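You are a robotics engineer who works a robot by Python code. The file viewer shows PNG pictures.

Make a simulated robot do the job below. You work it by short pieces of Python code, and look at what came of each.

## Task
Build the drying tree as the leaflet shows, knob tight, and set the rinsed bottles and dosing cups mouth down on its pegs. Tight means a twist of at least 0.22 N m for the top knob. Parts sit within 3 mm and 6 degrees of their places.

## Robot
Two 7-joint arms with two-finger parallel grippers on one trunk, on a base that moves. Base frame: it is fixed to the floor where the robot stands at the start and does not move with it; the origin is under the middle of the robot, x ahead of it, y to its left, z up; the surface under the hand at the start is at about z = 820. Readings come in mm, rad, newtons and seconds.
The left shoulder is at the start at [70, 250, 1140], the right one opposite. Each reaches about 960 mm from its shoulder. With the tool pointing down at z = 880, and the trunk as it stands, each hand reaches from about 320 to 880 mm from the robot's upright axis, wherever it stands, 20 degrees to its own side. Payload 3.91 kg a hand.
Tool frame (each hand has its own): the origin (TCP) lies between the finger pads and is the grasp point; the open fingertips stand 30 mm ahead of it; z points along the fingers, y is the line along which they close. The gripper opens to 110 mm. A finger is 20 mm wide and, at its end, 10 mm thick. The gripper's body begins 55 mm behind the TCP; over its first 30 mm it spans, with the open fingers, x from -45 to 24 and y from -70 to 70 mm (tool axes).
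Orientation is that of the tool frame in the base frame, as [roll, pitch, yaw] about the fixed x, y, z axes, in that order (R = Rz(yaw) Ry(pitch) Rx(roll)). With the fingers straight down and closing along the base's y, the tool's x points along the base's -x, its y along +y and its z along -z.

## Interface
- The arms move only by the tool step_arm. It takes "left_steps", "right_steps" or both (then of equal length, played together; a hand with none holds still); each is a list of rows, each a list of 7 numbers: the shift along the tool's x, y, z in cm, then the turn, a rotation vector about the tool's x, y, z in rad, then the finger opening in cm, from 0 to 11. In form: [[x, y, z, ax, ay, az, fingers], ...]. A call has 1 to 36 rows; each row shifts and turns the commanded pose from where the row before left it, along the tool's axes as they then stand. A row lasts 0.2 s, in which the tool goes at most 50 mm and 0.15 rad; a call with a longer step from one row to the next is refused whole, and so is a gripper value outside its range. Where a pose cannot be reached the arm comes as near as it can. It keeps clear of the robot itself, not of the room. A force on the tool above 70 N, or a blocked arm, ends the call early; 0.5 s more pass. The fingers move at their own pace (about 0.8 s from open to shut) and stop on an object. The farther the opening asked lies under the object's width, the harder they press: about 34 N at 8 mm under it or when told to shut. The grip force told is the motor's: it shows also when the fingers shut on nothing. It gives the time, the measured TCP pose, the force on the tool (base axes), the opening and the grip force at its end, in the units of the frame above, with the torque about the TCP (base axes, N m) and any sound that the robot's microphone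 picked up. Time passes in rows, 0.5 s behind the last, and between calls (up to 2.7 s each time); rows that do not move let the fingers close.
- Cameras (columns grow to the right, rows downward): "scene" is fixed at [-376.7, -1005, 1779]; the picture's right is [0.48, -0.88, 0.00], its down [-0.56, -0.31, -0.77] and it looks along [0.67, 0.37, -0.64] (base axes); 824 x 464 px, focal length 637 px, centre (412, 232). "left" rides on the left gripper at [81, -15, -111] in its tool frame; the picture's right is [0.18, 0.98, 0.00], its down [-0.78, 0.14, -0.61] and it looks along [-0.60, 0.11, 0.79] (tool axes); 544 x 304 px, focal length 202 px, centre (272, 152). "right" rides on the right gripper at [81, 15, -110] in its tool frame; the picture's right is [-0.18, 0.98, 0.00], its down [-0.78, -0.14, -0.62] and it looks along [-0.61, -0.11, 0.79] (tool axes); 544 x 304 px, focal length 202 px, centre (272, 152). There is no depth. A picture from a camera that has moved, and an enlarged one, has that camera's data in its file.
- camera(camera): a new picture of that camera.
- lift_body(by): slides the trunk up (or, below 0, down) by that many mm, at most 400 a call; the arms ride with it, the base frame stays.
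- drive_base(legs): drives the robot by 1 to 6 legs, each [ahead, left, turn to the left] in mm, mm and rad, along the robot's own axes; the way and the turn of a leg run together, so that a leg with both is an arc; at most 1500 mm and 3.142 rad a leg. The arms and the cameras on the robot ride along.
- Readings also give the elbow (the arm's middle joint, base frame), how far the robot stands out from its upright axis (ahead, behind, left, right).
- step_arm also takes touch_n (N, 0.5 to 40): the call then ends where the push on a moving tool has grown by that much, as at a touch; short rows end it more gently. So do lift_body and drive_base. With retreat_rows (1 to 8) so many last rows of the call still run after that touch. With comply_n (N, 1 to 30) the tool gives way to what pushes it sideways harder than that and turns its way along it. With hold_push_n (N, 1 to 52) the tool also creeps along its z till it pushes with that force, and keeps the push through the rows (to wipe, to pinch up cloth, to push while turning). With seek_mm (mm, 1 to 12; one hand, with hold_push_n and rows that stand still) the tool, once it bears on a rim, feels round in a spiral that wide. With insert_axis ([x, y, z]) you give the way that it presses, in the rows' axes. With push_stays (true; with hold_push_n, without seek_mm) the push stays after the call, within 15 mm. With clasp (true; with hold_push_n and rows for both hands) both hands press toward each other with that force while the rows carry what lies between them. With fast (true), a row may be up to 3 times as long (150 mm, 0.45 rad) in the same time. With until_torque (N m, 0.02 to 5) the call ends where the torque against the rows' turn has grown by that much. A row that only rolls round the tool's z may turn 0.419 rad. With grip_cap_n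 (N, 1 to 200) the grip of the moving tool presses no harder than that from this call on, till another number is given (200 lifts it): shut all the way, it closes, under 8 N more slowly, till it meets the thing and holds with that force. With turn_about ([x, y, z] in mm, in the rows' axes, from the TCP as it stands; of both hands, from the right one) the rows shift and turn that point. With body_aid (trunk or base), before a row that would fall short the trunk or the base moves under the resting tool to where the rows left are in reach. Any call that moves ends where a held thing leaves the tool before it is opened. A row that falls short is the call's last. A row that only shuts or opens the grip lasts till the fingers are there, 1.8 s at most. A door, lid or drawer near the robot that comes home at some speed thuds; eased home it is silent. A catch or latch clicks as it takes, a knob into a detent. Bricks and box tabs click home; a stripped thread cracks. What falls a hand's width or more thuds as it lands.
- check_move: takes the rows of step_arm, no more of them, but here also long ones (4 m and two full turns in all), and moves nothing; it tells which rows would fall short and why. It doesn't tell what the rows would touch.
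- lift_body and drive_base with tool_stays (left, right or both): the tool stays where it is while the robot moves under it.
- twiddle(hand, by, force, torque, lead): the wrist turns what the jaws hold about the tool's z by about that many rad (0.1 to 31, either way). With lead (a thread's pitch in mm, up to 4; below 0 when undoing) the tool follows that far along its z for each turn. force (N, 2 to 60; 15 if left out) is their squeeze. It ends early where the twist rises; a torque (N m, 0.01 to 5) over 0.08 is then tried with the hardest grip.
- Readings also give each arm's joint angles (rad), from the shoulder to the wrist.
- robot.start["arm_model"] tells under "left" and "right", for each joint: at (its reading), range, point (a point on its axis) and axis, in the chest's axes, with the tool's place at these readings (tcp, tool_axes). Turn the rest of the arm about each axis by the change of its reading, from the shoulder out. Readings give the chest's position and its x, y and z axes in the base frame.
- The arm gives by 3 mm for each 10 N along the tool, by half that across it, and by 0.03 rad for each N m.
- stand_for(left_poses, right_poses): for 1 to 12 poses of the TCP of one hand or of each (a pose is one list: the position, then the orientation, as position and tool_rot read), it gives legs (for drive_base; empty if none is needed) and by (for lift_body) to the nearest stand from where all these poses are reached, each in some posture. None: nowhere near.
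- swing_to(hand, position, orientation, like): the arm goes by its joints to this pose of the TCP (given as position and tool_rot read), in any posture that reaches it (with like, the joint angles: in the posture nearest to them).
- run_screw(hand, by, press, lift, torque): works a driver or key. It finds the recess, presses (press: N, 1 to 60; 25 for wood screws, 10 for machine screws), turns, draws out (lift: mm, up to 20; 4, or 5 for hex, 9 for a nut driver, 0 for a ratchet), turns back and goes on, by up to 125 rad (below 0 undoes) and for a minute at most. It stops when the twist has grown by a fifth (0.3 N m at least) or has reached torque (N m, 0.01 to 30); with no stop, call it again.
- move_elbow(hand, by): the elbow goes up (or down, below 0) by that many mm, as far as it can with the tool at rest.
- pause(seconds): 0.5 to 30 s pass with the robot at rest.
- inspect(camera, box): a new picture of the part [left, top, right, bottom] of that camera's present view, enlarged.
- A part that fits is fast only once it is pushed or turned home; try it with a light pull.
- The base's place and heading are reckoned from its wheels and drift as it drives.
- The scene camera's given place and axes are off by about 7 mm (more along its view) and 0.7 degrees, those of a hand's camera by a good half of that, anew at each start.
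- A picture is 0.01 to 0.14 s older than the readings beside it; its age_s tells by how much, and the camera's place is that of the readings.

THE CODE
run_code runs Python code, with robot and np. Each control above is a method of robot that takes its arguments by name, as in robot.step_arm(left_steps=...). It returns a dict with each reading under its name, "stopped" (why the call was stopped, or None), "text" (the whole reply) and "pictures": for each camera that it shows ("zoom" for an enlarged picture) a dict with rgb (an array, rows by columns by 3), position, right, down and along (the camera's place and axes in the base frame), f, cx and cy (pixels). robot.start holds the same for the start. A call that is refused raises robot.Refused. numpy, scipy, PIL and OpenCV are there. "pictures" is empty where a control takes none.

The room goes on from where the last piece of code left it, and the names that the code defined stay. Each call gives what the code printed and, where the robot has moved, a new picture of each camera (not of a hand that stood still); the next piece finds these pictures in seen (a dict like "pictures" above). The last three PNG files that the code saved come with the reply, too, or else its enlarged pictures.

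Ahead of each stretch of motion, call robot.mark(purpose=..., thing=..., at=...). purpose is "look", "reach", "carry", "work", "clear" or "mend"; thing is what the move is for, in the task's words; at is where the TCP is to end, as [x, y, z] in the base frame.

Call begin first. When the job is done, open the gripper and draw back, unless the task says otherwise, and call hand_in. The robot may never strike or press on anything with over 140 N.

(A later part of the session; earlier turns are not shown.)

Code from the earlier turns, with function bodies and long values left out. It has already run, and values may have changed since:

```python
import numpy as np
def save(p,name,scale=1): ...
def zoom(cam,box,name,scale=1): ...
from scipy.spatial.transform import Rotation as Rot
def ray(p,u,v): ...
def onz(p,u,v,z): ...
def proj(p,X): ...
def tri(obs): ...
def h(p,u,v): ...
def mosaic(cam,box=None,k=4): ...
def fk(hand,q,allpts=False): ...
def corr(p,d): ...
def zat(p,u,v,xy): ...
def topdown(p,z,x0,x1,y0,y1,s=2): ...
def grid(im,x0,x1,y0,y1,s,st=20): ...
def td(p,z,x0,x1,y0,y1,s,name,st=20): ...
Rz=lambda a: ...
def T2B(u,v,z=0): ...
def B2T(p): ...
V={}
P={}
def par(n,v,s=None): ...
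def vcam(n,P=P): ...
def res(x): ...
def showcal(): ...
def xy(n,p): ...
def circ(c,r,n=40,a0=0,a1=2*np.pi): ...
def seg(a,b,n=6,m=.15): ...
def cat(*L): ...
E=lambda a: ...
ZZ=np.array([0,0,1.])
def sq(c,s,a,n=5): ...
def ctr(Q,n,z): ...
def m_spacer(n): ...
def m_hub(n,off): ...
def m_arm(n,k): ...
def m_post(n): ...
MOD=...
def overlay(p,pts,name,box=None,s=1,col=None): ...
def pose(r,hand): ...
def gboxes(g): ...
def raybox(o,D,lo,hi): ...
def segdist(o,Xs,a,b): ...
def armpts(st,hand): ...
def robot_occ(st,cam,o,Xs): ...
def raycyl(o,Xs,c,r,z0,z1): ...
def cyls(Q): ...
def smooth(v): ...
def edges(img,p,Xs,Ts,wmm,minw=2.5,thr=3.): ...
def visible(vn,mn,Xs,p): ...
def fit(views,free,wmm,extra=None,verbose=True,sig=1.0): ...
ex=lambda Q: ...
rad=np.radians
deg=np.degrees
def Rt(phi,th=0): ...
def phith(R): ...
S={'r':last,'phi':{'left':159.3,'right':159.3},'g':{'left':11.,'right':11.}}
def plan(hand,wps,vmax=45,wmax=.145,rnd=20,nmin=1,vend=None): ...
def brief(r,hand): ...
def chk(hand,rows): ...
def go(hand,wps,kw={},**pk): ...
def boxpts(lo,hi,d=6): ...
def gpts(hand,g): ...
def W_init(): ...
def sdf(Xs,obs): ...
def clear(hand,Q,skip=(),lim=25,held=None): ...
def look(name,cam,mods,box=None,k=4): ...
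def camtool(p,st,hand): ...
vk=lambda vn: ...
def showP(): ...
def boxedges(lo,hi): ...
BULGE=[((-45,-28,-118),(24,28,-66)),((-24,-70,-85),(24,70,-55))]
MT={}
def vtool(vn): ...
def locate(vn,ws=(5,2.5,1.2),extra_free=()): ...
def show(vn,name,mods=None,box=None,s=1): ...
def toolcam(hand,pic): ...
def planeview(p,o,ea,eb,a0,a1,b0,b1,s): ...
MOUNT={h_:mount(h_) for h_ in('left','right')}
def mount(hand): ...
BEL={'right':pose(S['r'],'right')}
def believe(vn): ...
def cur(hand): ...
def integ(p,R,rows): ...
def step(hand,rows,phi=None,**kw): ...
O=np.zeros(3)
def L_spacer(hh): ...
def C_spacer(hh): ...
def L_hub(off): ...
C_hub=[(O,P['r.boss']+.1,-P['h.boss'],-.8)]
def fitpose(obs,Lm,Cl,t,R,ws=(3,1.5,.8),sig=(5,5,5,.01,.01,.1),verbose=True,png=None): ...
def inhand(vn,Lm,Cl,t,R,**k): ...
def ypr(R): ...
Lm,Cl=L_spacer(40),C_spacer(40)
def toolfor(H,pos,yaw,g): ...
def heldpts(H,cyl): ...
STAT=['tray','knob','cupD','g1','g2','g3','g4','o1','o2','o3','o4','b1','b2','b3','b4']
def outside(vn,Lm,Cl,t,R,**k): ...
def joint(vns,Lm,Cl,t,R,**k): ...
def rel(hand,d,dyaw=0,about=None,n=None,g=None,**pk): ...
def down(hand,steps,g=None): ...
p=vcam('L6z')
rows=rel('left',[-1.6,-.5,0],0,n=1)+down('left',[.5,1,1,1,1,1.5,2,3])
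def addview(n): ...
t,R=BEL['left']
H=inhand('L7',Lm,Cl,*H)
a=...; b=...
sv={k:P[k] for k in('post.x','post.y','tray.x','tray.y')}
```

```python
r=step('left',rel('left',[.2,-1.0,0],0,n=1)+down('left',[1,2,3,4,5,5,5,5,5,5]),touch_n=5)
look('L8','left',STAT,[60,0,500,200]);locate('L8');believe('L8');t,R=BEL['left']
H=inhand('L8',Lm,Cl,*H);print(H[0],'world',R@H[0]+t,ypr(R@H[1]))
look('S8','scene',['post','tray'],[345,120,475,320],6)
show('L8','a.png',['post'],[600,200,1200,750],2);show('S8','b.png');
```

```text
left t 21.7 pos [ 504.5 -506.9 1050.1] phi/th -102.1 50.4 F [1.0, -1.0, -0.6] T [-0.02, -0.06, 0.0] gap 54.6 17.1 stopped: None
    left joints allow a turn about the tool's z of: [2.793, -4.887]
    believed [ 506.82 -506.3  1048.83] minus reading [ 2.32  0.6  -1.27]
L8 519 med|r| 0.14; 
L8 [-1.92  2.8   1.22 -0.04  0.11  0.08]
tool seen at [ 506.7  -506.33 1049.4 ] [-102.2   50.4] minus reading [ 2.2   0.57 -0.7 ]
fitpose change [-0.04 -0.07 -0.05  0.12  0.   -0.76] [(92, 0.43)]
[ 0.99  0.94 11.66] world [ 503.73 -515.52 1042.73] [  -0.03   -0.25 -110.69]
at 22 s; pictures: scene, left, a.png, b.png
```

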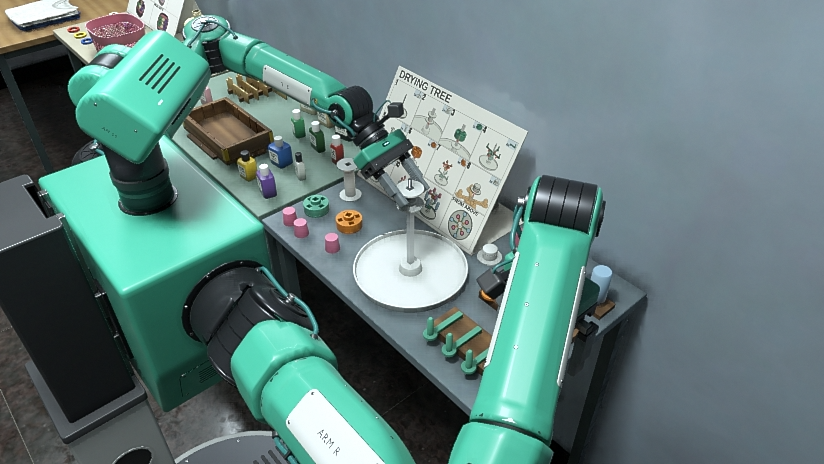

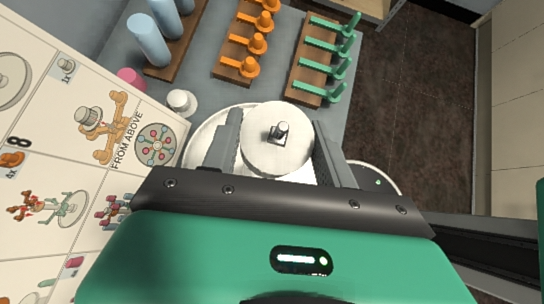

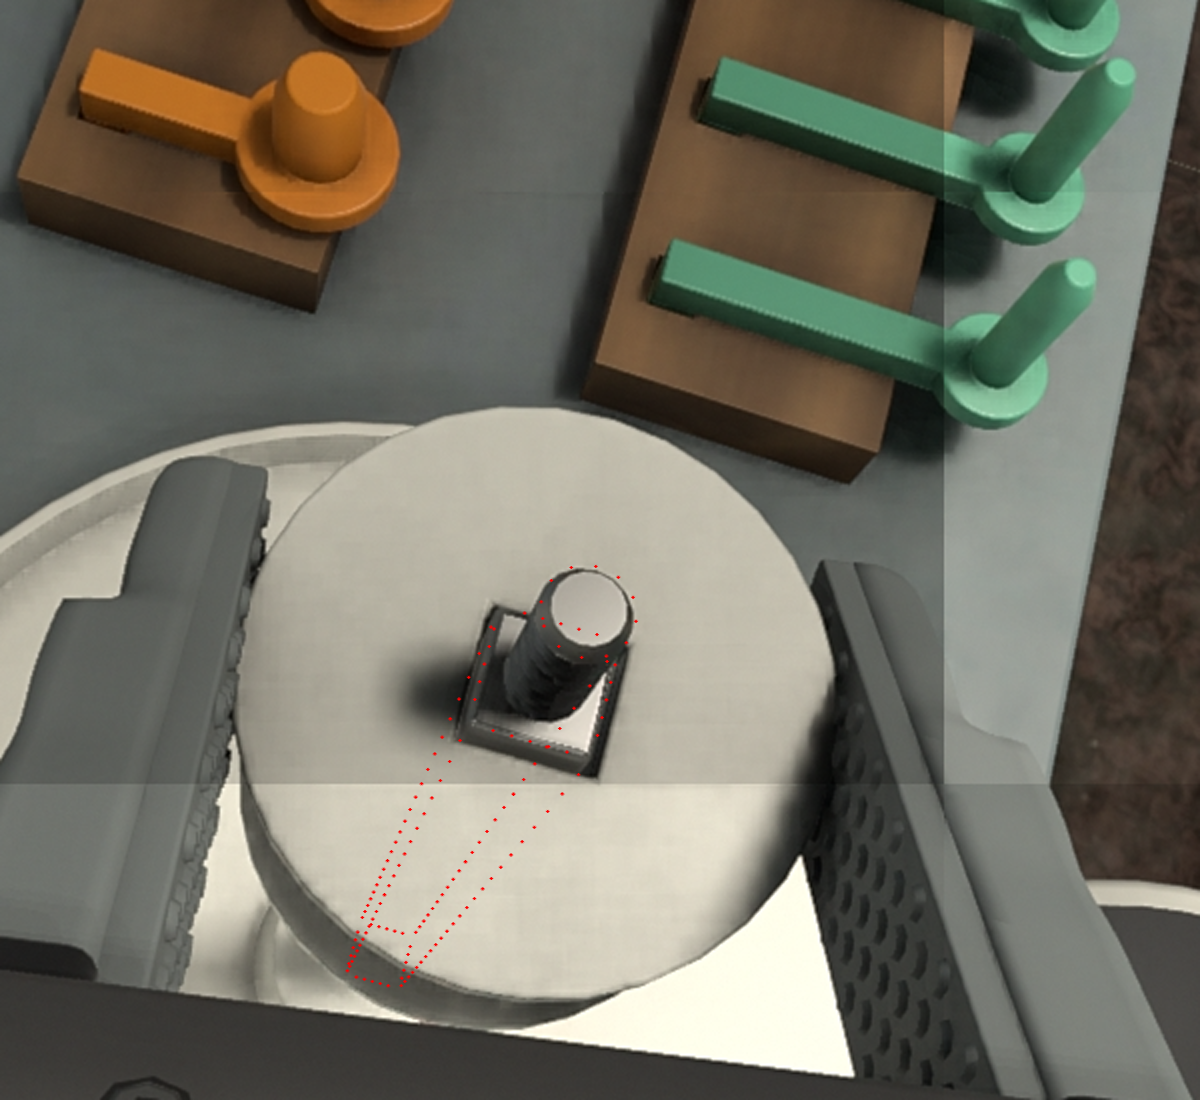

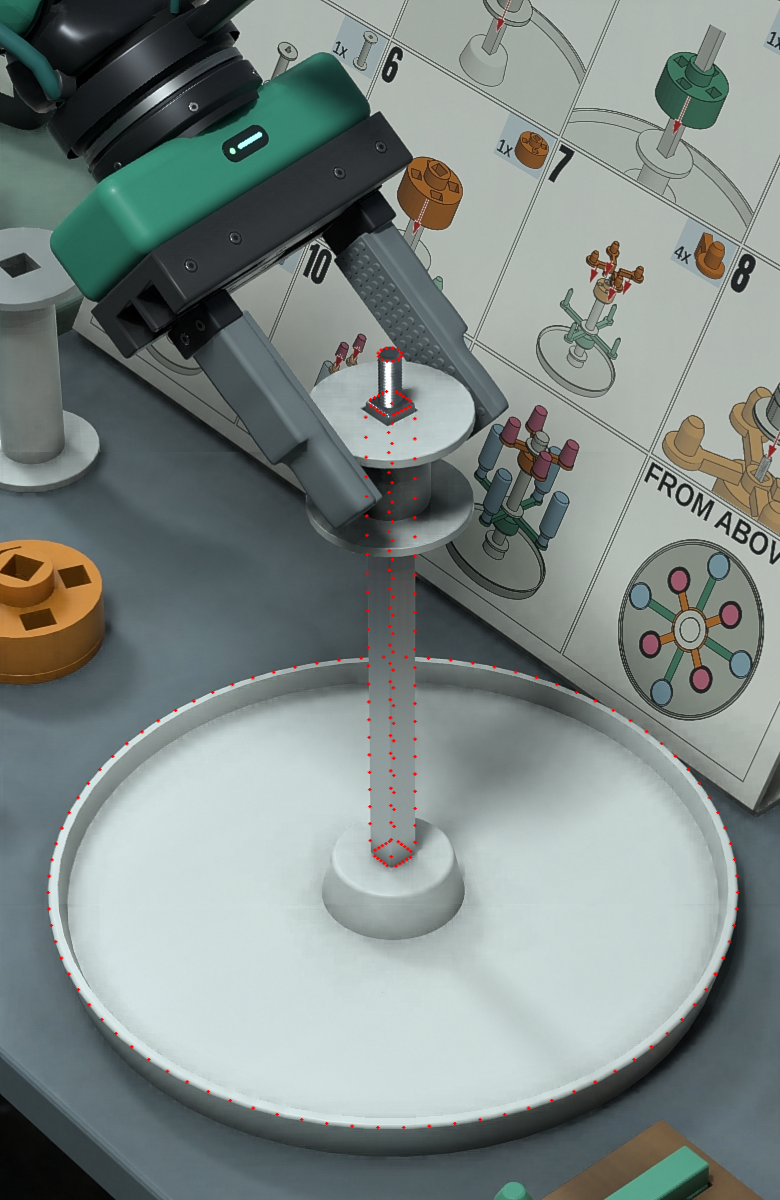

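```python
r=step('left',down('left',[10]*15+[2.5,1.5,1,1,1,1,1,1]),touch_n=4)
look('L9','left',STAT,[60,0,500,200]);locate('L9');believe('L9');t,R=BEL['left']
H=inhand('L9',Lm,Cl,*H);print(H[0],'world',R@H[0]+t,ypr(R@H[1]))
look('S9','scene',['post','tray'],[345,120,475,320],6)
show('L9','a.png');show('S9','b.png');
```

```text
left t 29.5 pos [ 505.3 -507.   892.5] phi/th -102.1 50.4 F [0.4, -2.7, -0.2] T [-0.05, 0.01, 0.01] gap 54.6 17.4 stopped: stopped in row 21 (left hand): the force on the tool changed by as much as was asked; the commanded pose now lies on the row's line, as far along as the tool got
    left joints allow a turn about the tool's z of: [2.793, -3.142]
    stopped in row 21 (left hand): the force on the tool changed by as much as was asked; the commanded pose now lies on the row's line, as far along as the tool got
    believed [ 507.5  -506.43  891.8 ] minus reading [ 2.2   0.57 -0.7 ]
L9 78 med|r| 0.16; 
L9 [-1.63  0.61 -2.35 -0.09 -0.05  0.03]
tool seen at [ 506.82 -505.87  892.87] [-102.25   50.29] minus reading [1.52 1.13 0.37]
fitpose change [-0.4   0.27 -0.03 -0.02 -0.06  2.23] [(72, 0.45)]
[ 0.74  0.61 11.41] world [ 504.23 -514.78  886.15] [  -0.09   -0.2  -108.5 ]
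at 30 s; pictures: scene, left, a.png, b.png
```

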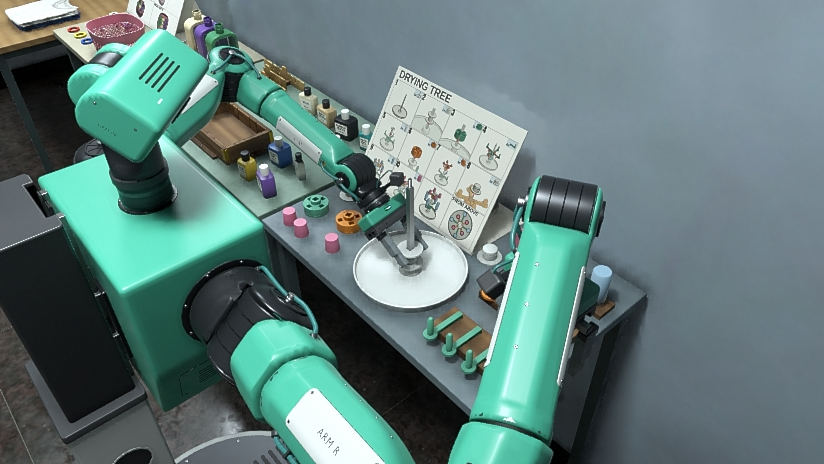

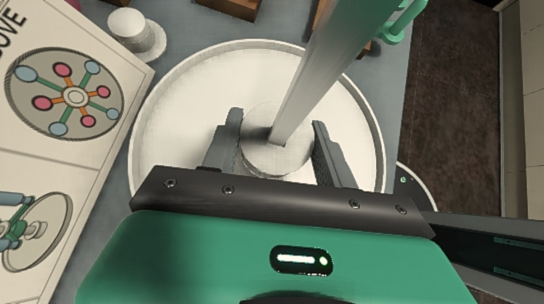

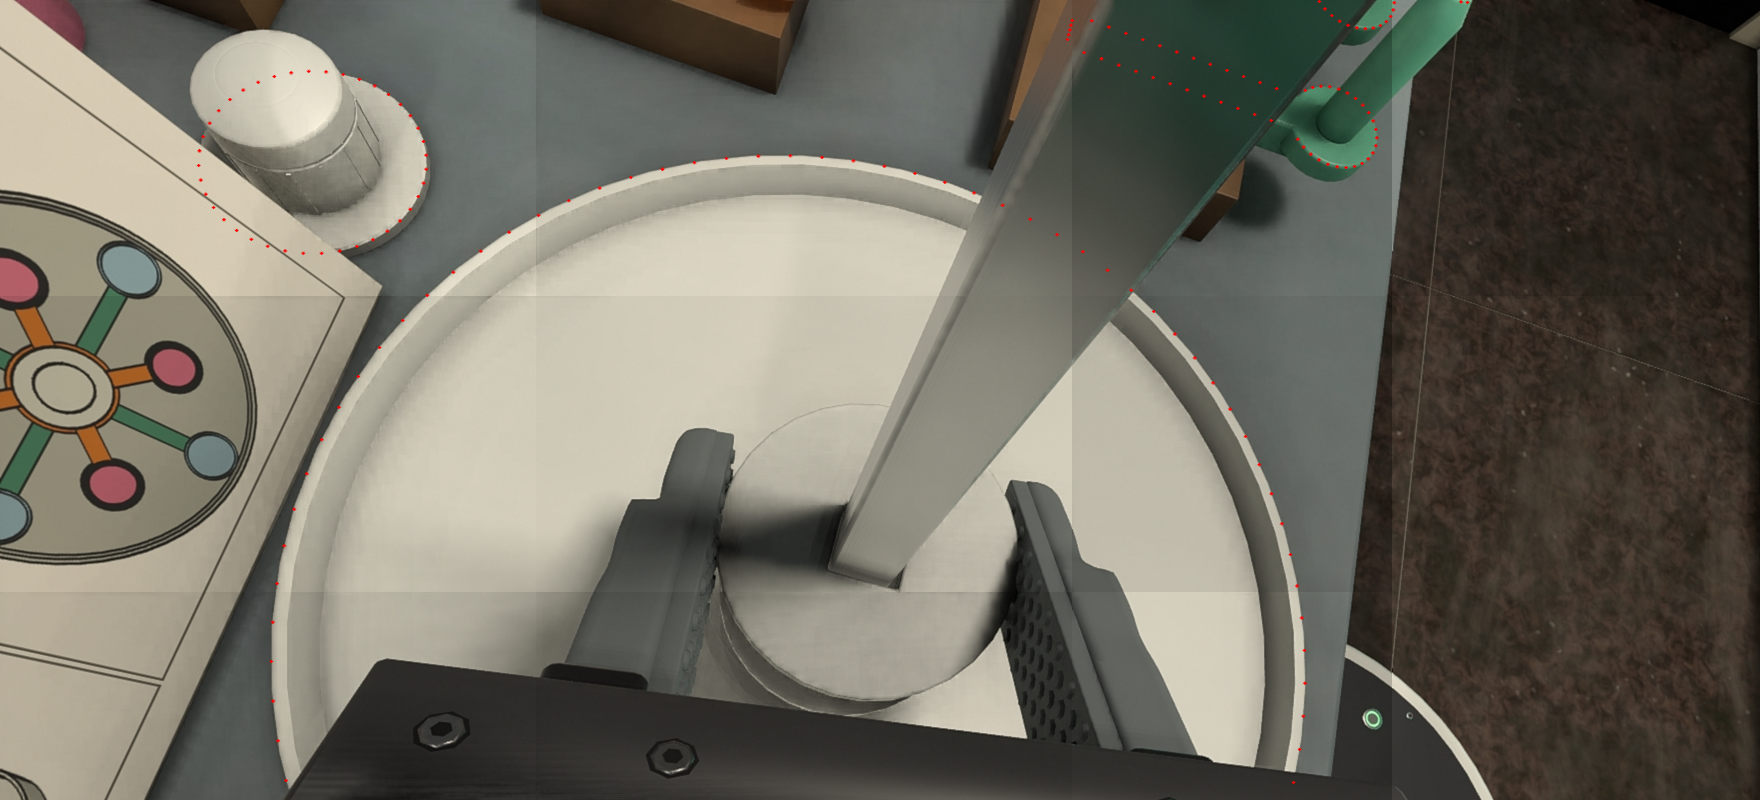

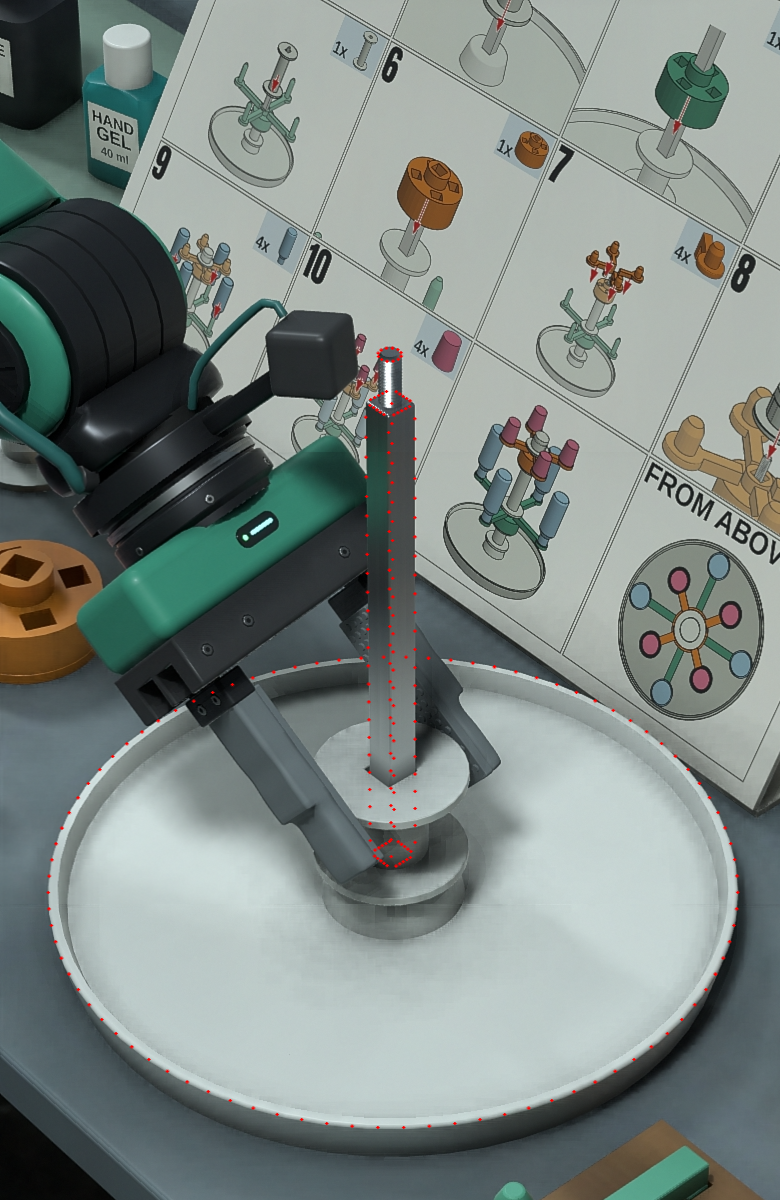

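```python
TZ=816.3;W=W_init();W['sp']=[(ctr(P,'post',0),28,TZ,886.5)]
for n in('cupA','cupB','cupC','cupD'):W[n]=[(ctr(P,n,0),15,TZ,851.2),(ctr(P,n,0),17.5,TZ,830)]
def gpts(hand,g):
    out={}
    B=gboxes(g);out['fing']=np.concatenate([boxpts(*b,4) for b in B[2:]]);out['body']=np.concatenate([boxpts((-24,-56,-110),(24,56,-55)),boxpts(*BULGE[0])])
    out['wrist']=np.concatenate([circ((0,0,z),r,30)[0] for z,r in[(-108,40),(-120,42),(-135,44),(-150,48),(-170,52),(-190,55),(-215,50),(-235,35)]])
    t,B=MOUNT[hand];sy=1 if hand=='right' else -1
    out['cam']=np.r_[boxpts((-15,-15,-28),(15,15,2),4)@B.T+MT[hand][0],boxpts((35,-10+8*sy,-140),(85,10+8*sy,-115))]
    return out
MOD.pop('sp',None)
gp=ctr(P,'gh',841);R=Rt(345,47);zt=R[:,2];gr=gp-zt*16;pre=gr-zt*45
p0,R0,ph,th=cur('left')
wps=[(p0-R0[:,2]*3,ph,th,7.4),(p0-R0[:,2]*62,ph+4,th,8),(T2B(585,-110,935),305,48,8),(pre+[0,0,6],341,47,8),(pre,345,47,8)]
rows=plan('left',wps,rnd=10);print(len(rows),chk('left',rows));print(np.array(rows))
clear('left',np.r_[plan.Q[1:],[[*gr,345,47,7.6]]])
```

```text
14 left hand would fall short: row 8, 9 (row 8: joint 4 at its end (1 is at the shoulder); short by 6.0 mm and 0.035 rad; the last pose is in reach with the trunk moved by 50.0 mm; with body_aid the robot looks for a place from which the rows are in reach)
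[[-0.    0.   -2.26  0.02  0.   -0.01  7.54]
 [-0.11 -0.02 -3.55  0.04 -0.   -0.03  7.95]
 [-1.43  0.4  -2.31  0.09 -0.01 -0.08  8.  ]
 [-1.68  0.18 -2.07  0.1  -0.01 -0.09  8.  ]
 [-1.7  -0.18 -2.05  0.1  -0.01 -0.09  8.  ]
 [-1.68 -0.53 -2.01  0.1  -0.01 -0.09  8.  ]
 [-1.63 -0.87 -1.93  0.1  -0.01 -0.09  8.  ]
 [-1.62 -1.36 -1.51  0.1  -0.01 -0.09  8.  ]
 [-1.66 -2.04 -0.42  0.1  -0.   -0.09  8.  ]
 [-1.47 -2.22 -0.17  0.1  -0.   -0.09  8.  ]
 [-1.27 -2.35  0.06  0.1  -0.   -0.09  8.  ]
 [-1.05 -2.43  0.3   0.1  -0.   -0.09  8.  ]
 [-0.58 -1.22  0.43  0.07 -0.   -0.06  8.  ]
 [-0.29 -0.08  0.27  0.03 -0.   -0.03  8.  ]]
clearance {('fing', 'sp'): (8.9, 0.0), ('fing', 'gh'): (7.1, 13.9), ('fing', 'table'): (9.7, 13.9), ('fing', 'oh'): (24.9, 13.9), ('body', 'cupB'): (15.0, 13.9), ('body', 'cupC'): (15.4, 13.9)}
at 30 s; pictures: scene
```

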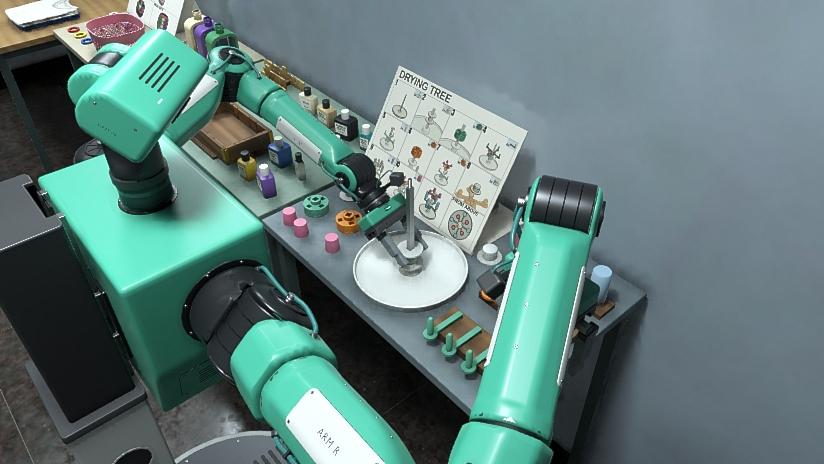

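```python
for PH in(335,328,320):
    R=Rt(PH,47);zt=R[:,2];gr=gp-zt*16;pre=gr-zt*40
    wps=[(p0-R0[:,2]*4,ph,th,7.4),(p0-R0[:,2]*55,ph+4,th,8),(T2B(622,-110,935),296,47,8),(pre+T2B(3,-8,14),PH-4,47,8),(pre,PH,47,8)]
    rows=plan('left',wps,rnd=10);rows=[[0,0,0,0,0,0,7.2]]+rows;print(PH,len(rows),chk('left',rows))
    clear('left',np.r_[plan.Q[1:],[[*gr,PH,47,7.6]]],lim=30)
```

```text
335 13 every row is in reach
clearance {('fing', 'sp'): (9.2, 0.0), ('fing', 'post'): (28.1, 0.0), ('fing', 'gh'): (7.2, 11.9), ('fing', 'cupB'): (22.1, 11.9), ('fing', 'table'): (10.6, 11.9), ('fing', 'oh'): (23.7, 11.9), ('body', 'cupC'): (16.3, 11.9), ('body', 'cupB'): (23.4, 11.9)}
328 12 every row is in reach
clearance {('fing', 'sp'): (9.3, 0.0), ('fing', 'post'): (28.1, 0.0), ('fing', 'gh'): (7.2, 10.9), ('fing', 'cupB'): (18.5, 10.2), ('fing', 'table'): (11.1, 10.9), ('fing', 'cupC'): (27.2, 10.9), ('fing', 'oh'): (24.9, 10.9), ('body', 'cupB'): (23.9, 10.9), ('body', 'cupC'): (17.3, 10.9)}
320 12 every row is in reach
clearance {('fing', 'sp'): (9.1, 0.0), ('fing', 'post'): (28.1, 0.0), ('fing', 'gh'): (7.2, 10.9), ('fing', 'cupB'): (15.7, 10.5), ('fing', 'cupC'): (23.0, 10.9), ('fing', 'purple'): (29.9, 10.2), ('fing', 'table'): (11.1, 10.9), ('fing', 'oh'): (27.7, 10.9), ('body', 'cupB'): (25.4, 10.9), ('body', 'cupC'): (18.3, 10.9)}
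at 30 s; pictures: scene
```

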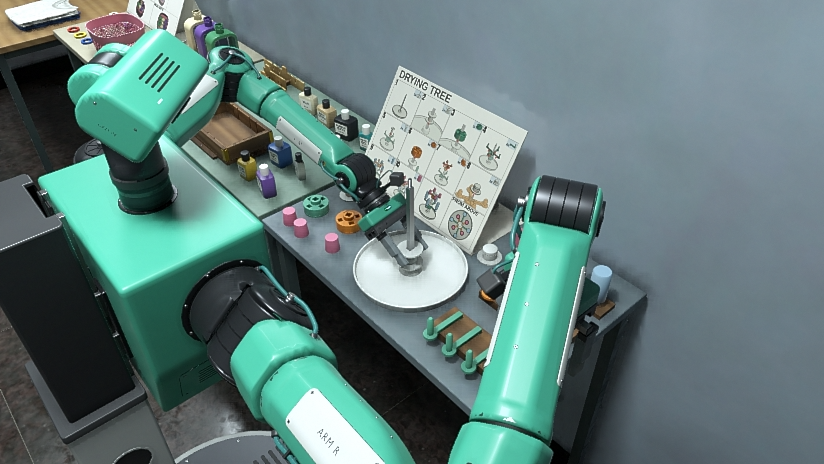

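```python
PH=332;gp=ctr(P,'gh',840.5);R=Rt(PH,47);zt=R[:,2];gr=gp-zt*16;pre=gr-zt*40
robot.mark(purpose='clear',thing='short spacer',at=list(p0-R0[:,2]*55))
r=step('left',[[0,0,0,0,0,0,7.4]])
robot.mark(purpose='reach',thing='green hub',at=list(gr))
wps=[(p0-R0[:,2]*55,ph+3,th,8),(T2B(622,-110,935),296,47,8),(pre+T2B(3,-6,12),PH-3,47,8),(gr-zt*25,PH,47,8),(gr,PH,47,8)]
rows=plan('left',wps,rnd=10,vmax=35);clear('left',plan.Q[1:],lim=18)
r=go('left',wps,rnd=10,vmax=35);print(r['left_joint angles'])
look('L10','left',['gh','ls','oh'],[60,0,500,200]);locate('L10');believe('L10');t,R=BEL['left'];print('grip point in tool',R.T@(gp-t));show('L10','a.png');
```

```text
left t 30.2 pos [ 503.6 -506.1  892.1] phi/th -102.3 50.2 F [0.0, -0.5, -0.3] T [0.04, -0.01, -0.01] gap 74.3 0.1 stopped: None
    left joints allow a turn about the tool's z of: [2.793, -3.142]
    believed [ 506.82 -505.87  892.87] minus reading [3.22 0.23 0.77]
clearance {('fing', 'sp'): (9.1, 0.0), ('fing', 'gh'): (8.5, 10.9), ('fing', 'table'): (8.2, 11.9), ('body', 'cupC'): (13.5, 11.9)}
left t 34.2 pos [ 578.5 -203.6  850.8] phi/th -27.8 47.2 F [0.1, -0.4, -0.1] T [0.02, -0.03, 0.03] gap 79.6 0.0 stopped: None
    left joints allow a turn about the tool's z of: [4.189, -3.142]
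    believed [ 581.16 -201.33  851.41] minus reading [2.66 2.27 0.61]
[0.791, 1.279, -1.297, 2.393, -2.868, 1.047, 1.283]
L10 260 med|r| 0.34; 
L10 [ 1.15 -0.16  0.28  0.    0.09 -0.01]
tool seen at [ 578.25 -201.61  852.41] [-27.86  47.24] minus reading [-0.25  1.99  1.61]
grip point in tool [ 0.86 -1.53 18.47]
at 34 s; pictures: scene, left, a.png
```

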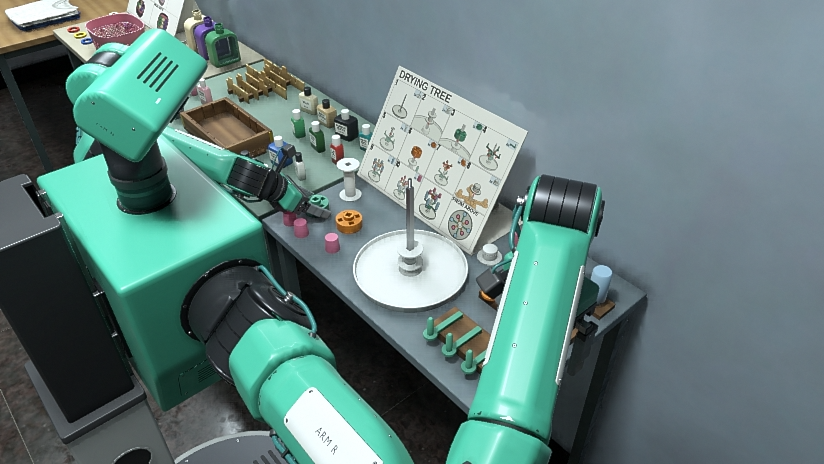

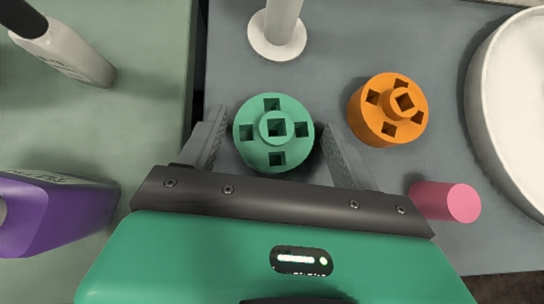

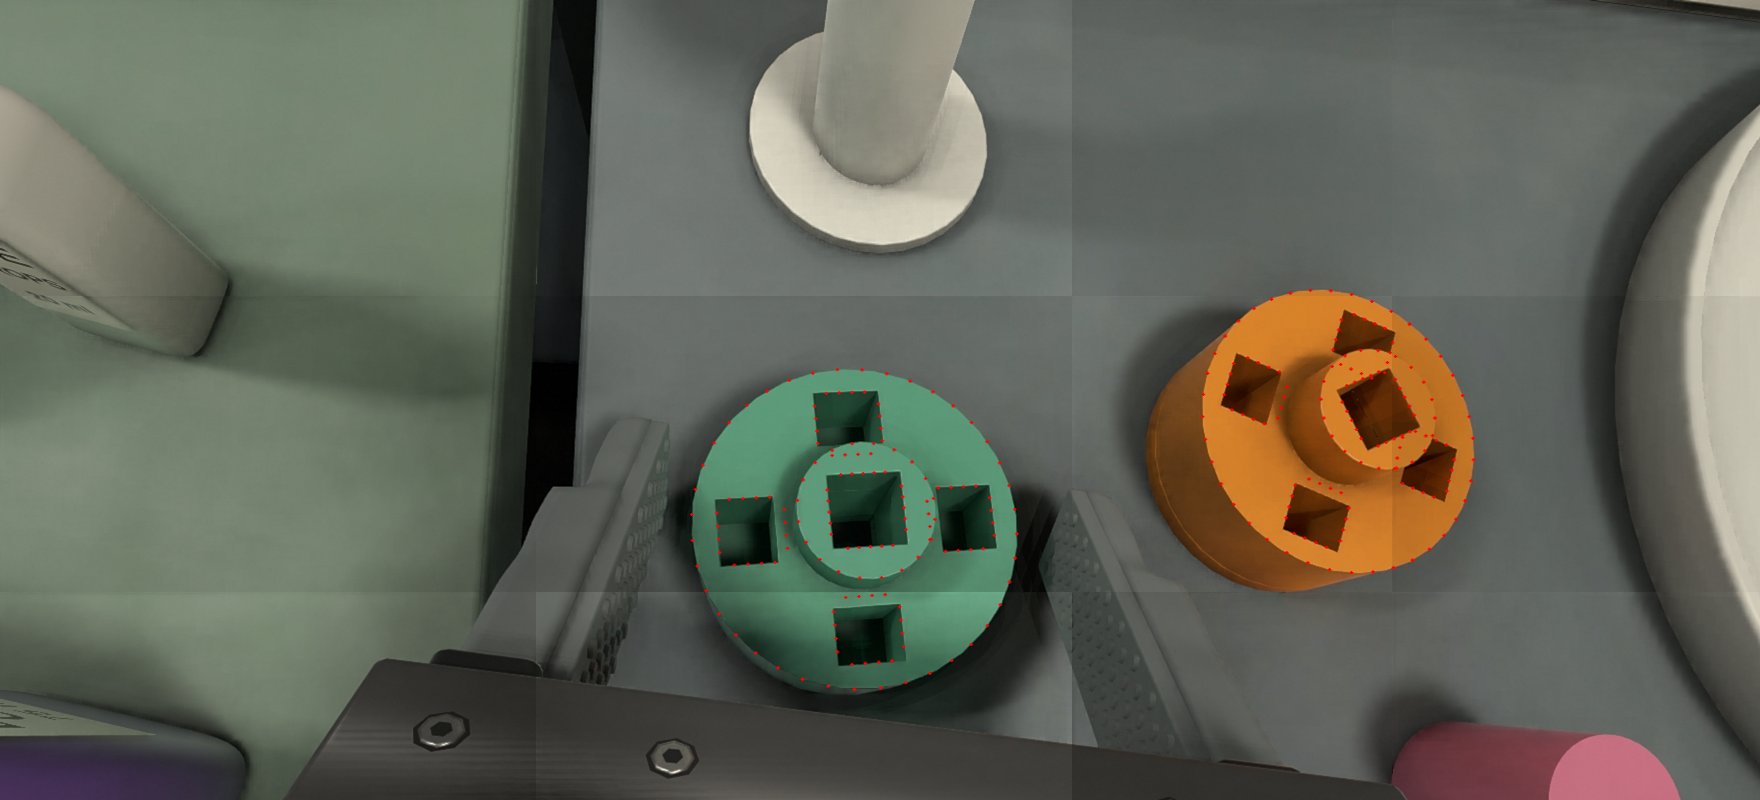

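```python
def rect(c,sa,sb,a,n=5):
    e,w=E(a)*sa/2,E(a+np.pi/2)*sb/2;c=np.array(c);K=[c+e+w,c-e+w,c-e-w,c+e-w,c+e+w]
    return cat(*[seg(K[k],K[k+1],n,.2) for k in range(4)])
par('s.sockr',10.7,2);par('r.sock',20.9,2)
def m_hub(n,off):
    def f(Q):
        c=ctr(Q,n,Q[n+'.z']);b=c-ZZ*Q['h.boss'];a=Q[n+'.a']
        return cat(sq(c,Q['s.hole'],a),circ(c,Q['r.boss'],20),circ(b,Q['r.hub']),*[rect(b+Q['r.sock']*E(a+off+k*np.pi/2),Q['s.sockr'],Q['s.sock'],a+off+k*np.pi/2,5) for k in range(4)])
    return f
MOD['gh']=m_hub('gh',0);MOD['oh']=m_hub('oh',np.pi/4)
def L_hub(off):
    b=-ZZ*P['h.boss']
    return cat(sq(O,P['s.hole'],0,8),circ(O,P['r.boss'],30),circ(b,P['r.hub'],60),*[rect(b+P['r.sock']*E(off+k*np.pi/2),P['s.sockr'],P['s.sock'],off+k*np.pi/2,6) for k in range(4)])
for v in V.values(): v['mods']=[m for m in v['mods'] if m in MOD]
dims=['s.sockr','s.sock','r.sock','s.hole','r.boss','h.boss','r.hub','gh.a','oh.a','gh.x','gh.y','oh.x','oh.y','gh.z','oh.z']
sv={vn:V[vn]['mods'] for vn in('left0','left1','scene1','L2')}
for vn in sv: V[vn]['mods']=['gh','oh']
for w in(1.2,.8): fit(['L10','left0','left1','scene1','L2'],dims+vk('L10'),w,ex)
for vn in sv: V[vn]['mods']=sv[vn]
print({k:round(float(P[k])*(57.3 if k.endswith('.a') else 1),2) for k in dims})
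believe('L10');t,R=BEL['left'];gp=ctr(P,'gh',840.5);d=R.T@(gp-t);print(d)
r=step('left',[[d[0]/10,d[1]/10,(d[2]-17)/10,0,0,0,7.0],[0,0,0,0,0,0,5.4]])
look('L11','left',['ls','oh','tray'],[60,0,500,200]);locate('L11');believe('L11');t,R=BEL['left']
Lm,Cl=L_hub(0),C_hub
H=inhand('L11',Lm,Cl,R.T@(ctr(P,'gh',P['gh.z'])-t),R.T@Rz(P['gh.a']),png='a.png');print(H[0],'world',R@H[0]+t,ypr(R@H[1]))
```

```text
L10 297 med|r| 0.17; left0 304 med|r| 0.15; left1 303 med|r| 0.15; scene1 289 med|r| 0.09; L2 21 med|r| 0.10; 
L10 297 med|r| 0.17; left0 304 med|r| 0.14; left1 302 med|r| 0.15; scene1 289 med|r| 0.09; L2 21 med|r| 0.10; 
{'s.sockr': 10.5, 's.sock': 12.51, 'r.sock': 20.98, 's.hole': 13.19, 'r.boss': 12.38, 'h.boss': 10.17, 'r.hub': 30.89, 'gh.a': -15.57, 'oh.a': 3.14, 'gh.x': 591.48, 'gh.y': -206.84, 'oh.x': 577.56, 'oh.y': -310.72, 'gh.z': 850.9, 'oh.z': 850.91}
tool seen at [ 578.22 -201.6   852.48] [-27.85  47.24] minus reading [-0.28  2.    1.68]
[ 0.82 -1.5  18.55]
left t 35.0 pos [ 579.3 -202.9  851.2] phi/th -27.8 47.2 F [0.1, -1.4, 2.6] T [0.02, 0.0, 0.02] gap 61.3 33.3 stopped: None
    left joints allow a turn about the tool's z of: [4.189, -3.142]
    believed [ 580.42 -201.06  852.04] minus reading [1.12 1.84 0.84]
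L11 163 med|r| 0.15; 
L11 [ 0.23 -0.27 -0.09 -0.01 -0.1  -0.08]
tool seen at [ 579.9  -201.95  852.3 ] [-27.83  47.14] minus reading [0.6  0.95 1.1 ]
fitpose change [ 0.53 -1.93  0.05  0.07  0.14 -0.18] [(210, 0.31)]
[ 8.17  0.7  10.78] world [ 591.47 -208.85  850.95] [  0.07   0.14 -15.76]
at 35 s; pictures: scene, left, a.png
```

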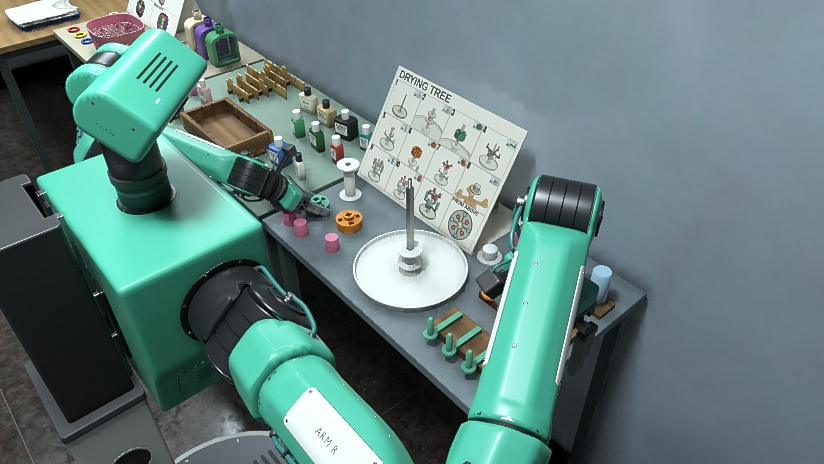

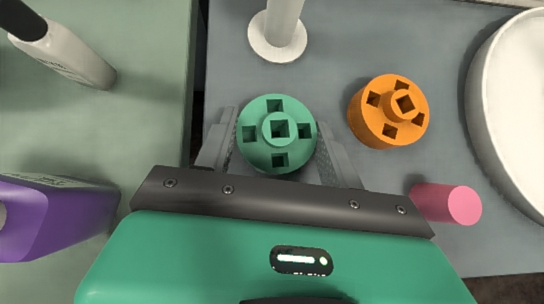

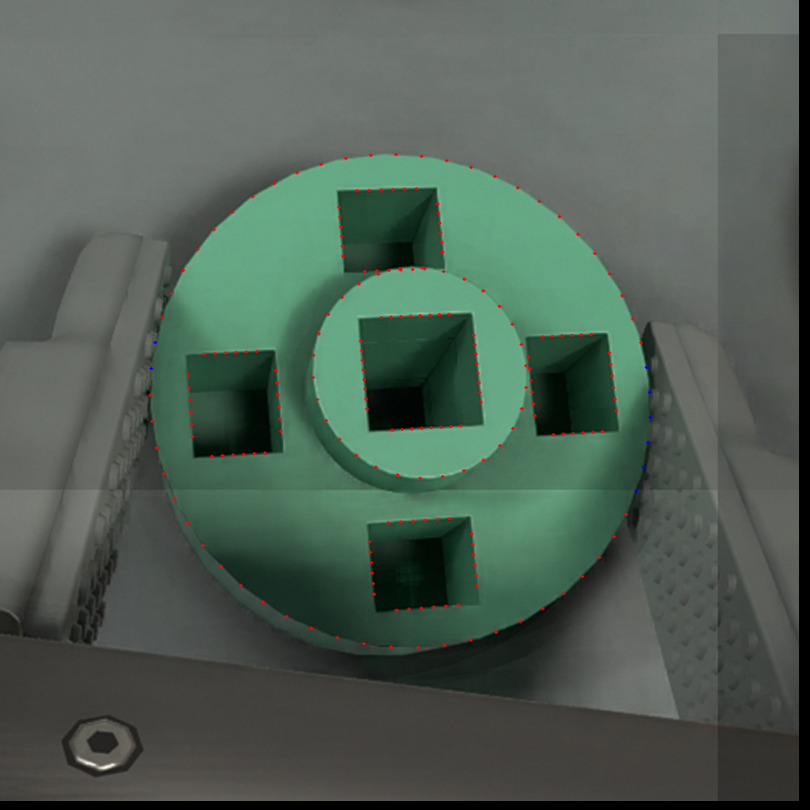

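```python
MOUNT['left']=(MOUNT['left'][0]-[0,.7,0],MOUNT['left'][1]);believe('L11');H=(H[0]-[0,.7,0],H[1])
toolfor.near=240
hov=toolfor(H,ctr(P,'post',P['post.zs']+34.5+5),deg(P['post.a'])-90,5.4);print(hov)
p0,R0,ph,th=cur('left')
wps=[(p0+T2B(4,0,55),ph,th,5.4),(hov[0]+T2B(5,70,26),hov[1]+20,hov[2],5.4),(hov[0]+[0,0,22],*hov[1:]),hov]
rows=plan('left',wps,rnd=12);print(len(rows),chk('left',rows))
clear('left',plan.Q,skip=['gh'],held=heldpts(H,[(O,31,-34.5,-10)]))
robot.mark(purpose='carry',thing='green hub',at=list(hov[0]-[0,0,183]))
r=go('left',wps,rnd=12);print(r['left_joint angles']);W.pop('gh');MOD.pop('gh')
for v in V.values(): v['mods']=[m for m in v['mods'] if m in MOD]
def measure_on_post(n,hand='left'):
    global H
    look('L%d'%n,hand,STAT,[60,0,500,200]);locate('L%d'%n);believe('L%d'%n);t,R=BEL[hand]
    H=inhand('L%d'%n,Lm,Cl,*H);print('in hand',H[0])
    look('S%d'%n,'scene',['post'],[350,120,470,290],6)
    for vns in(['L%d'%n],['S%d'%n],['L%d'%n,'S%d'%n]):
        a,b=joint(vns,Lm,Cl,R@H[0]+t,R@H[1],png='a.png',sig=(5,5,.05 if vns[0][0]=='S' else 5,.01,.01,.1));print(vns,a,ypr(b),'off post',a[:2]-ctr(P,'post',0)[:2])
    return a,b
a,b=measure_on_post(12)
```

```text
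tool seen at [ 579.57 -202.57  852.3 ] [-27.83  47.14] minus reading [0.27 0.33 1.1 ]
(array([ 511.39, -504.25, 1105.88]), np.float64(237.61900999071216), np.float64(47.289130834023204), 5.4)
15 every row is in reach
clearance {('fing', 'cupB'): (20.5, 0.0), ('fing', 'cupC'): (24.4, 0.0), ('fing', 'table'): (8.3, 0.0), ('body', 'cupB'): (20.9, 0.0), ('body', 'cupC'): (13.4, 0.0), ('held', 'table'): (-0.0, 0.0)}
left t 39.3 pos [ 514.1 -502.  1104. ] phi/th -122.3 47.2 F [-0.5, -0.2, -0.6] T [0.02, 0.0, 0.0] gap 61.1 33.5 stopped: None
    left joints allow a turn about the tool's z of: [2.443, -4.712]
    believed [ 511.39 -504.25 1105.88] minus reading [-2.71 -2.25  1.88]
[1.396, 0.532, -1.08, 1.813, -1.223, 1.271, -0.518]
L12 588 med|r| 0.16; 
L12 [-1.76  2.01  0.88 -0.03  0.08  0.02]
tool seen at [ 514.6  -501.59 1104.86] [-122.34   47.21] minus reading [0.5  0.41 0.86]
fitpose change [ 0.02 -0.06 -0.15  0.07  0.05  0.03] [(208, 0.45)]
in hand [ 8.08  0.06 10.91]
fitpose change [ 0.   -0.    0.    0.02  0.01  0.  ] [(206, 0.46)]
['L12'] [ 507.32 -512.96 1103.38] [  -0.13    0.19 -110.25] off post [3.14 2.66]
fitpose change [-0.79  0.99  0.   -0.02 -0.05 -0.07] [(181, 0.12)]
['S12'] [ 508.53 -512.56 1103.38] [  -0.17    0.13 -110.32] off post [4.35 3.05]
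fitpose change [-0.13  0.17  0.65 -0.03  0.07  0.  ] [(206, 0.53), (181, 0.25)]
['L12', 'S12'] [ 507.54 -512.9  1104.03] [  -0.18    0.25 -110.25] off post [3.36 2.72]
at 39 s; pictures: scene, left, a.png
```

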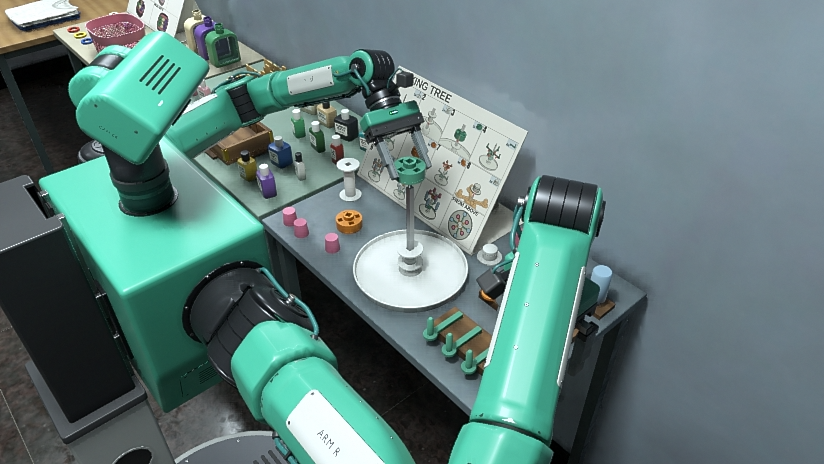

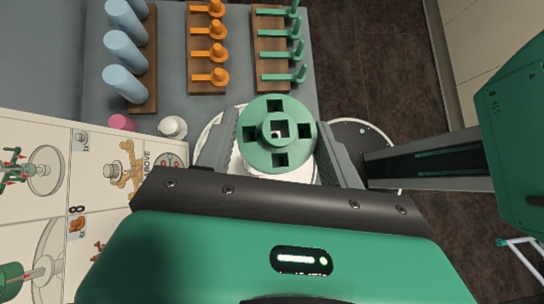

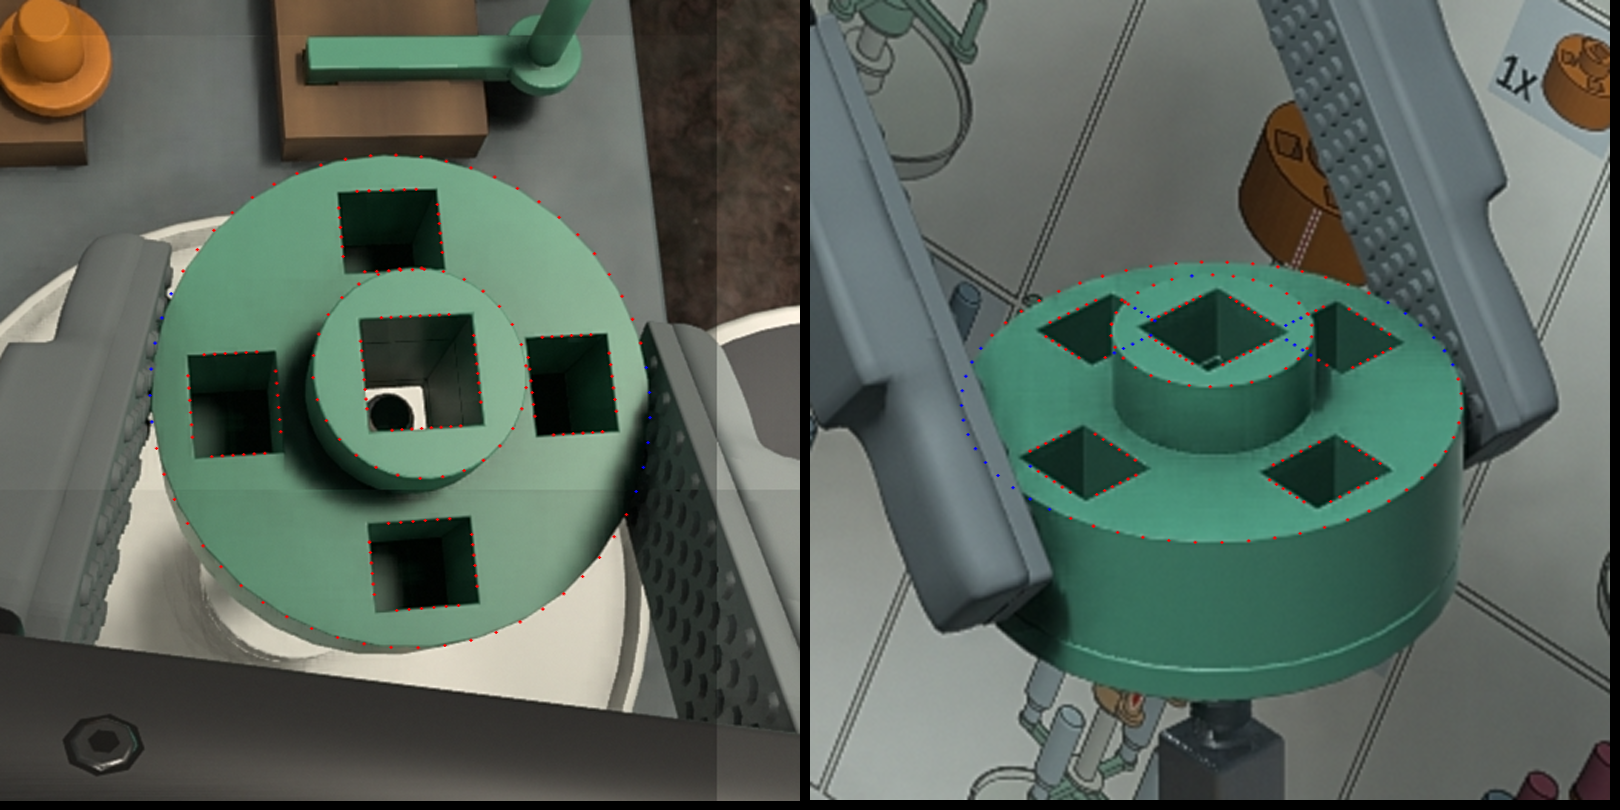

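```python
rows=rel('left',[-3.4,-2.7,-.5],0,n=1)+down('left',[1.5,3,5,5,4,2])
r=step('left',rows,touch_n=3)
a,b=measure_on_post(13)
```

```text
left t 41.0 pos [ 509.2 -504.6 1084.1] phi/th -122.4 47.2 F [-1.1, 0.5, -0.5] T [0.0, 0.02, 0.0] gap 61.1 34.0 stopped: None
    left joints allow a turn about the tool's z of: [2.443, -4.712]
    believed [ 511.2  -504.29 1083.86] minus reading [ 2.    0.31 -0.24]
L13 552 med|r| 0.15; 
L13 [ 0.09  1.17 -0.21 -0.05  0.02  0.04]
tool seen at [ 510.25 -503.42 1085.1 ] [-122.32   47.24] minus reading [1.05 1.18 1.  ]
fitpose change [-0.   -0.    0.01  0.08  0.03  0.01] [(208, 0.48)]
in hand [ 8.09  0.06 10.91]
fitpose change [-0.   -0.    0.    0.02  0.    0.  ] [(206, 0.47)]
['L13'] [ 502.98 -514.79 1083.63] [  -0.07    0.18 -110.22] off post [-1.2   0.82]
fitpose change [-0.33  0.7   0.   -0.13 -0.09 -0.05] [(182, 0.11)]
['S13'] [ 503.75 -514.72 1083.63] [  -0.21    0.1  -110.28] off post [-0.43  0.89]
fitpose change [-0.06  0.14  0.36 -0.12  0.04 -0.01] [(206, 0.51), (182, 0.34)]
['L13', 'S13'] [ 503.13 -514.79 1083.99] [  -0.21    0.22 -110.23] off post [-1.05  0.83]
at 41 s; pictures: scene, left, a.png
```

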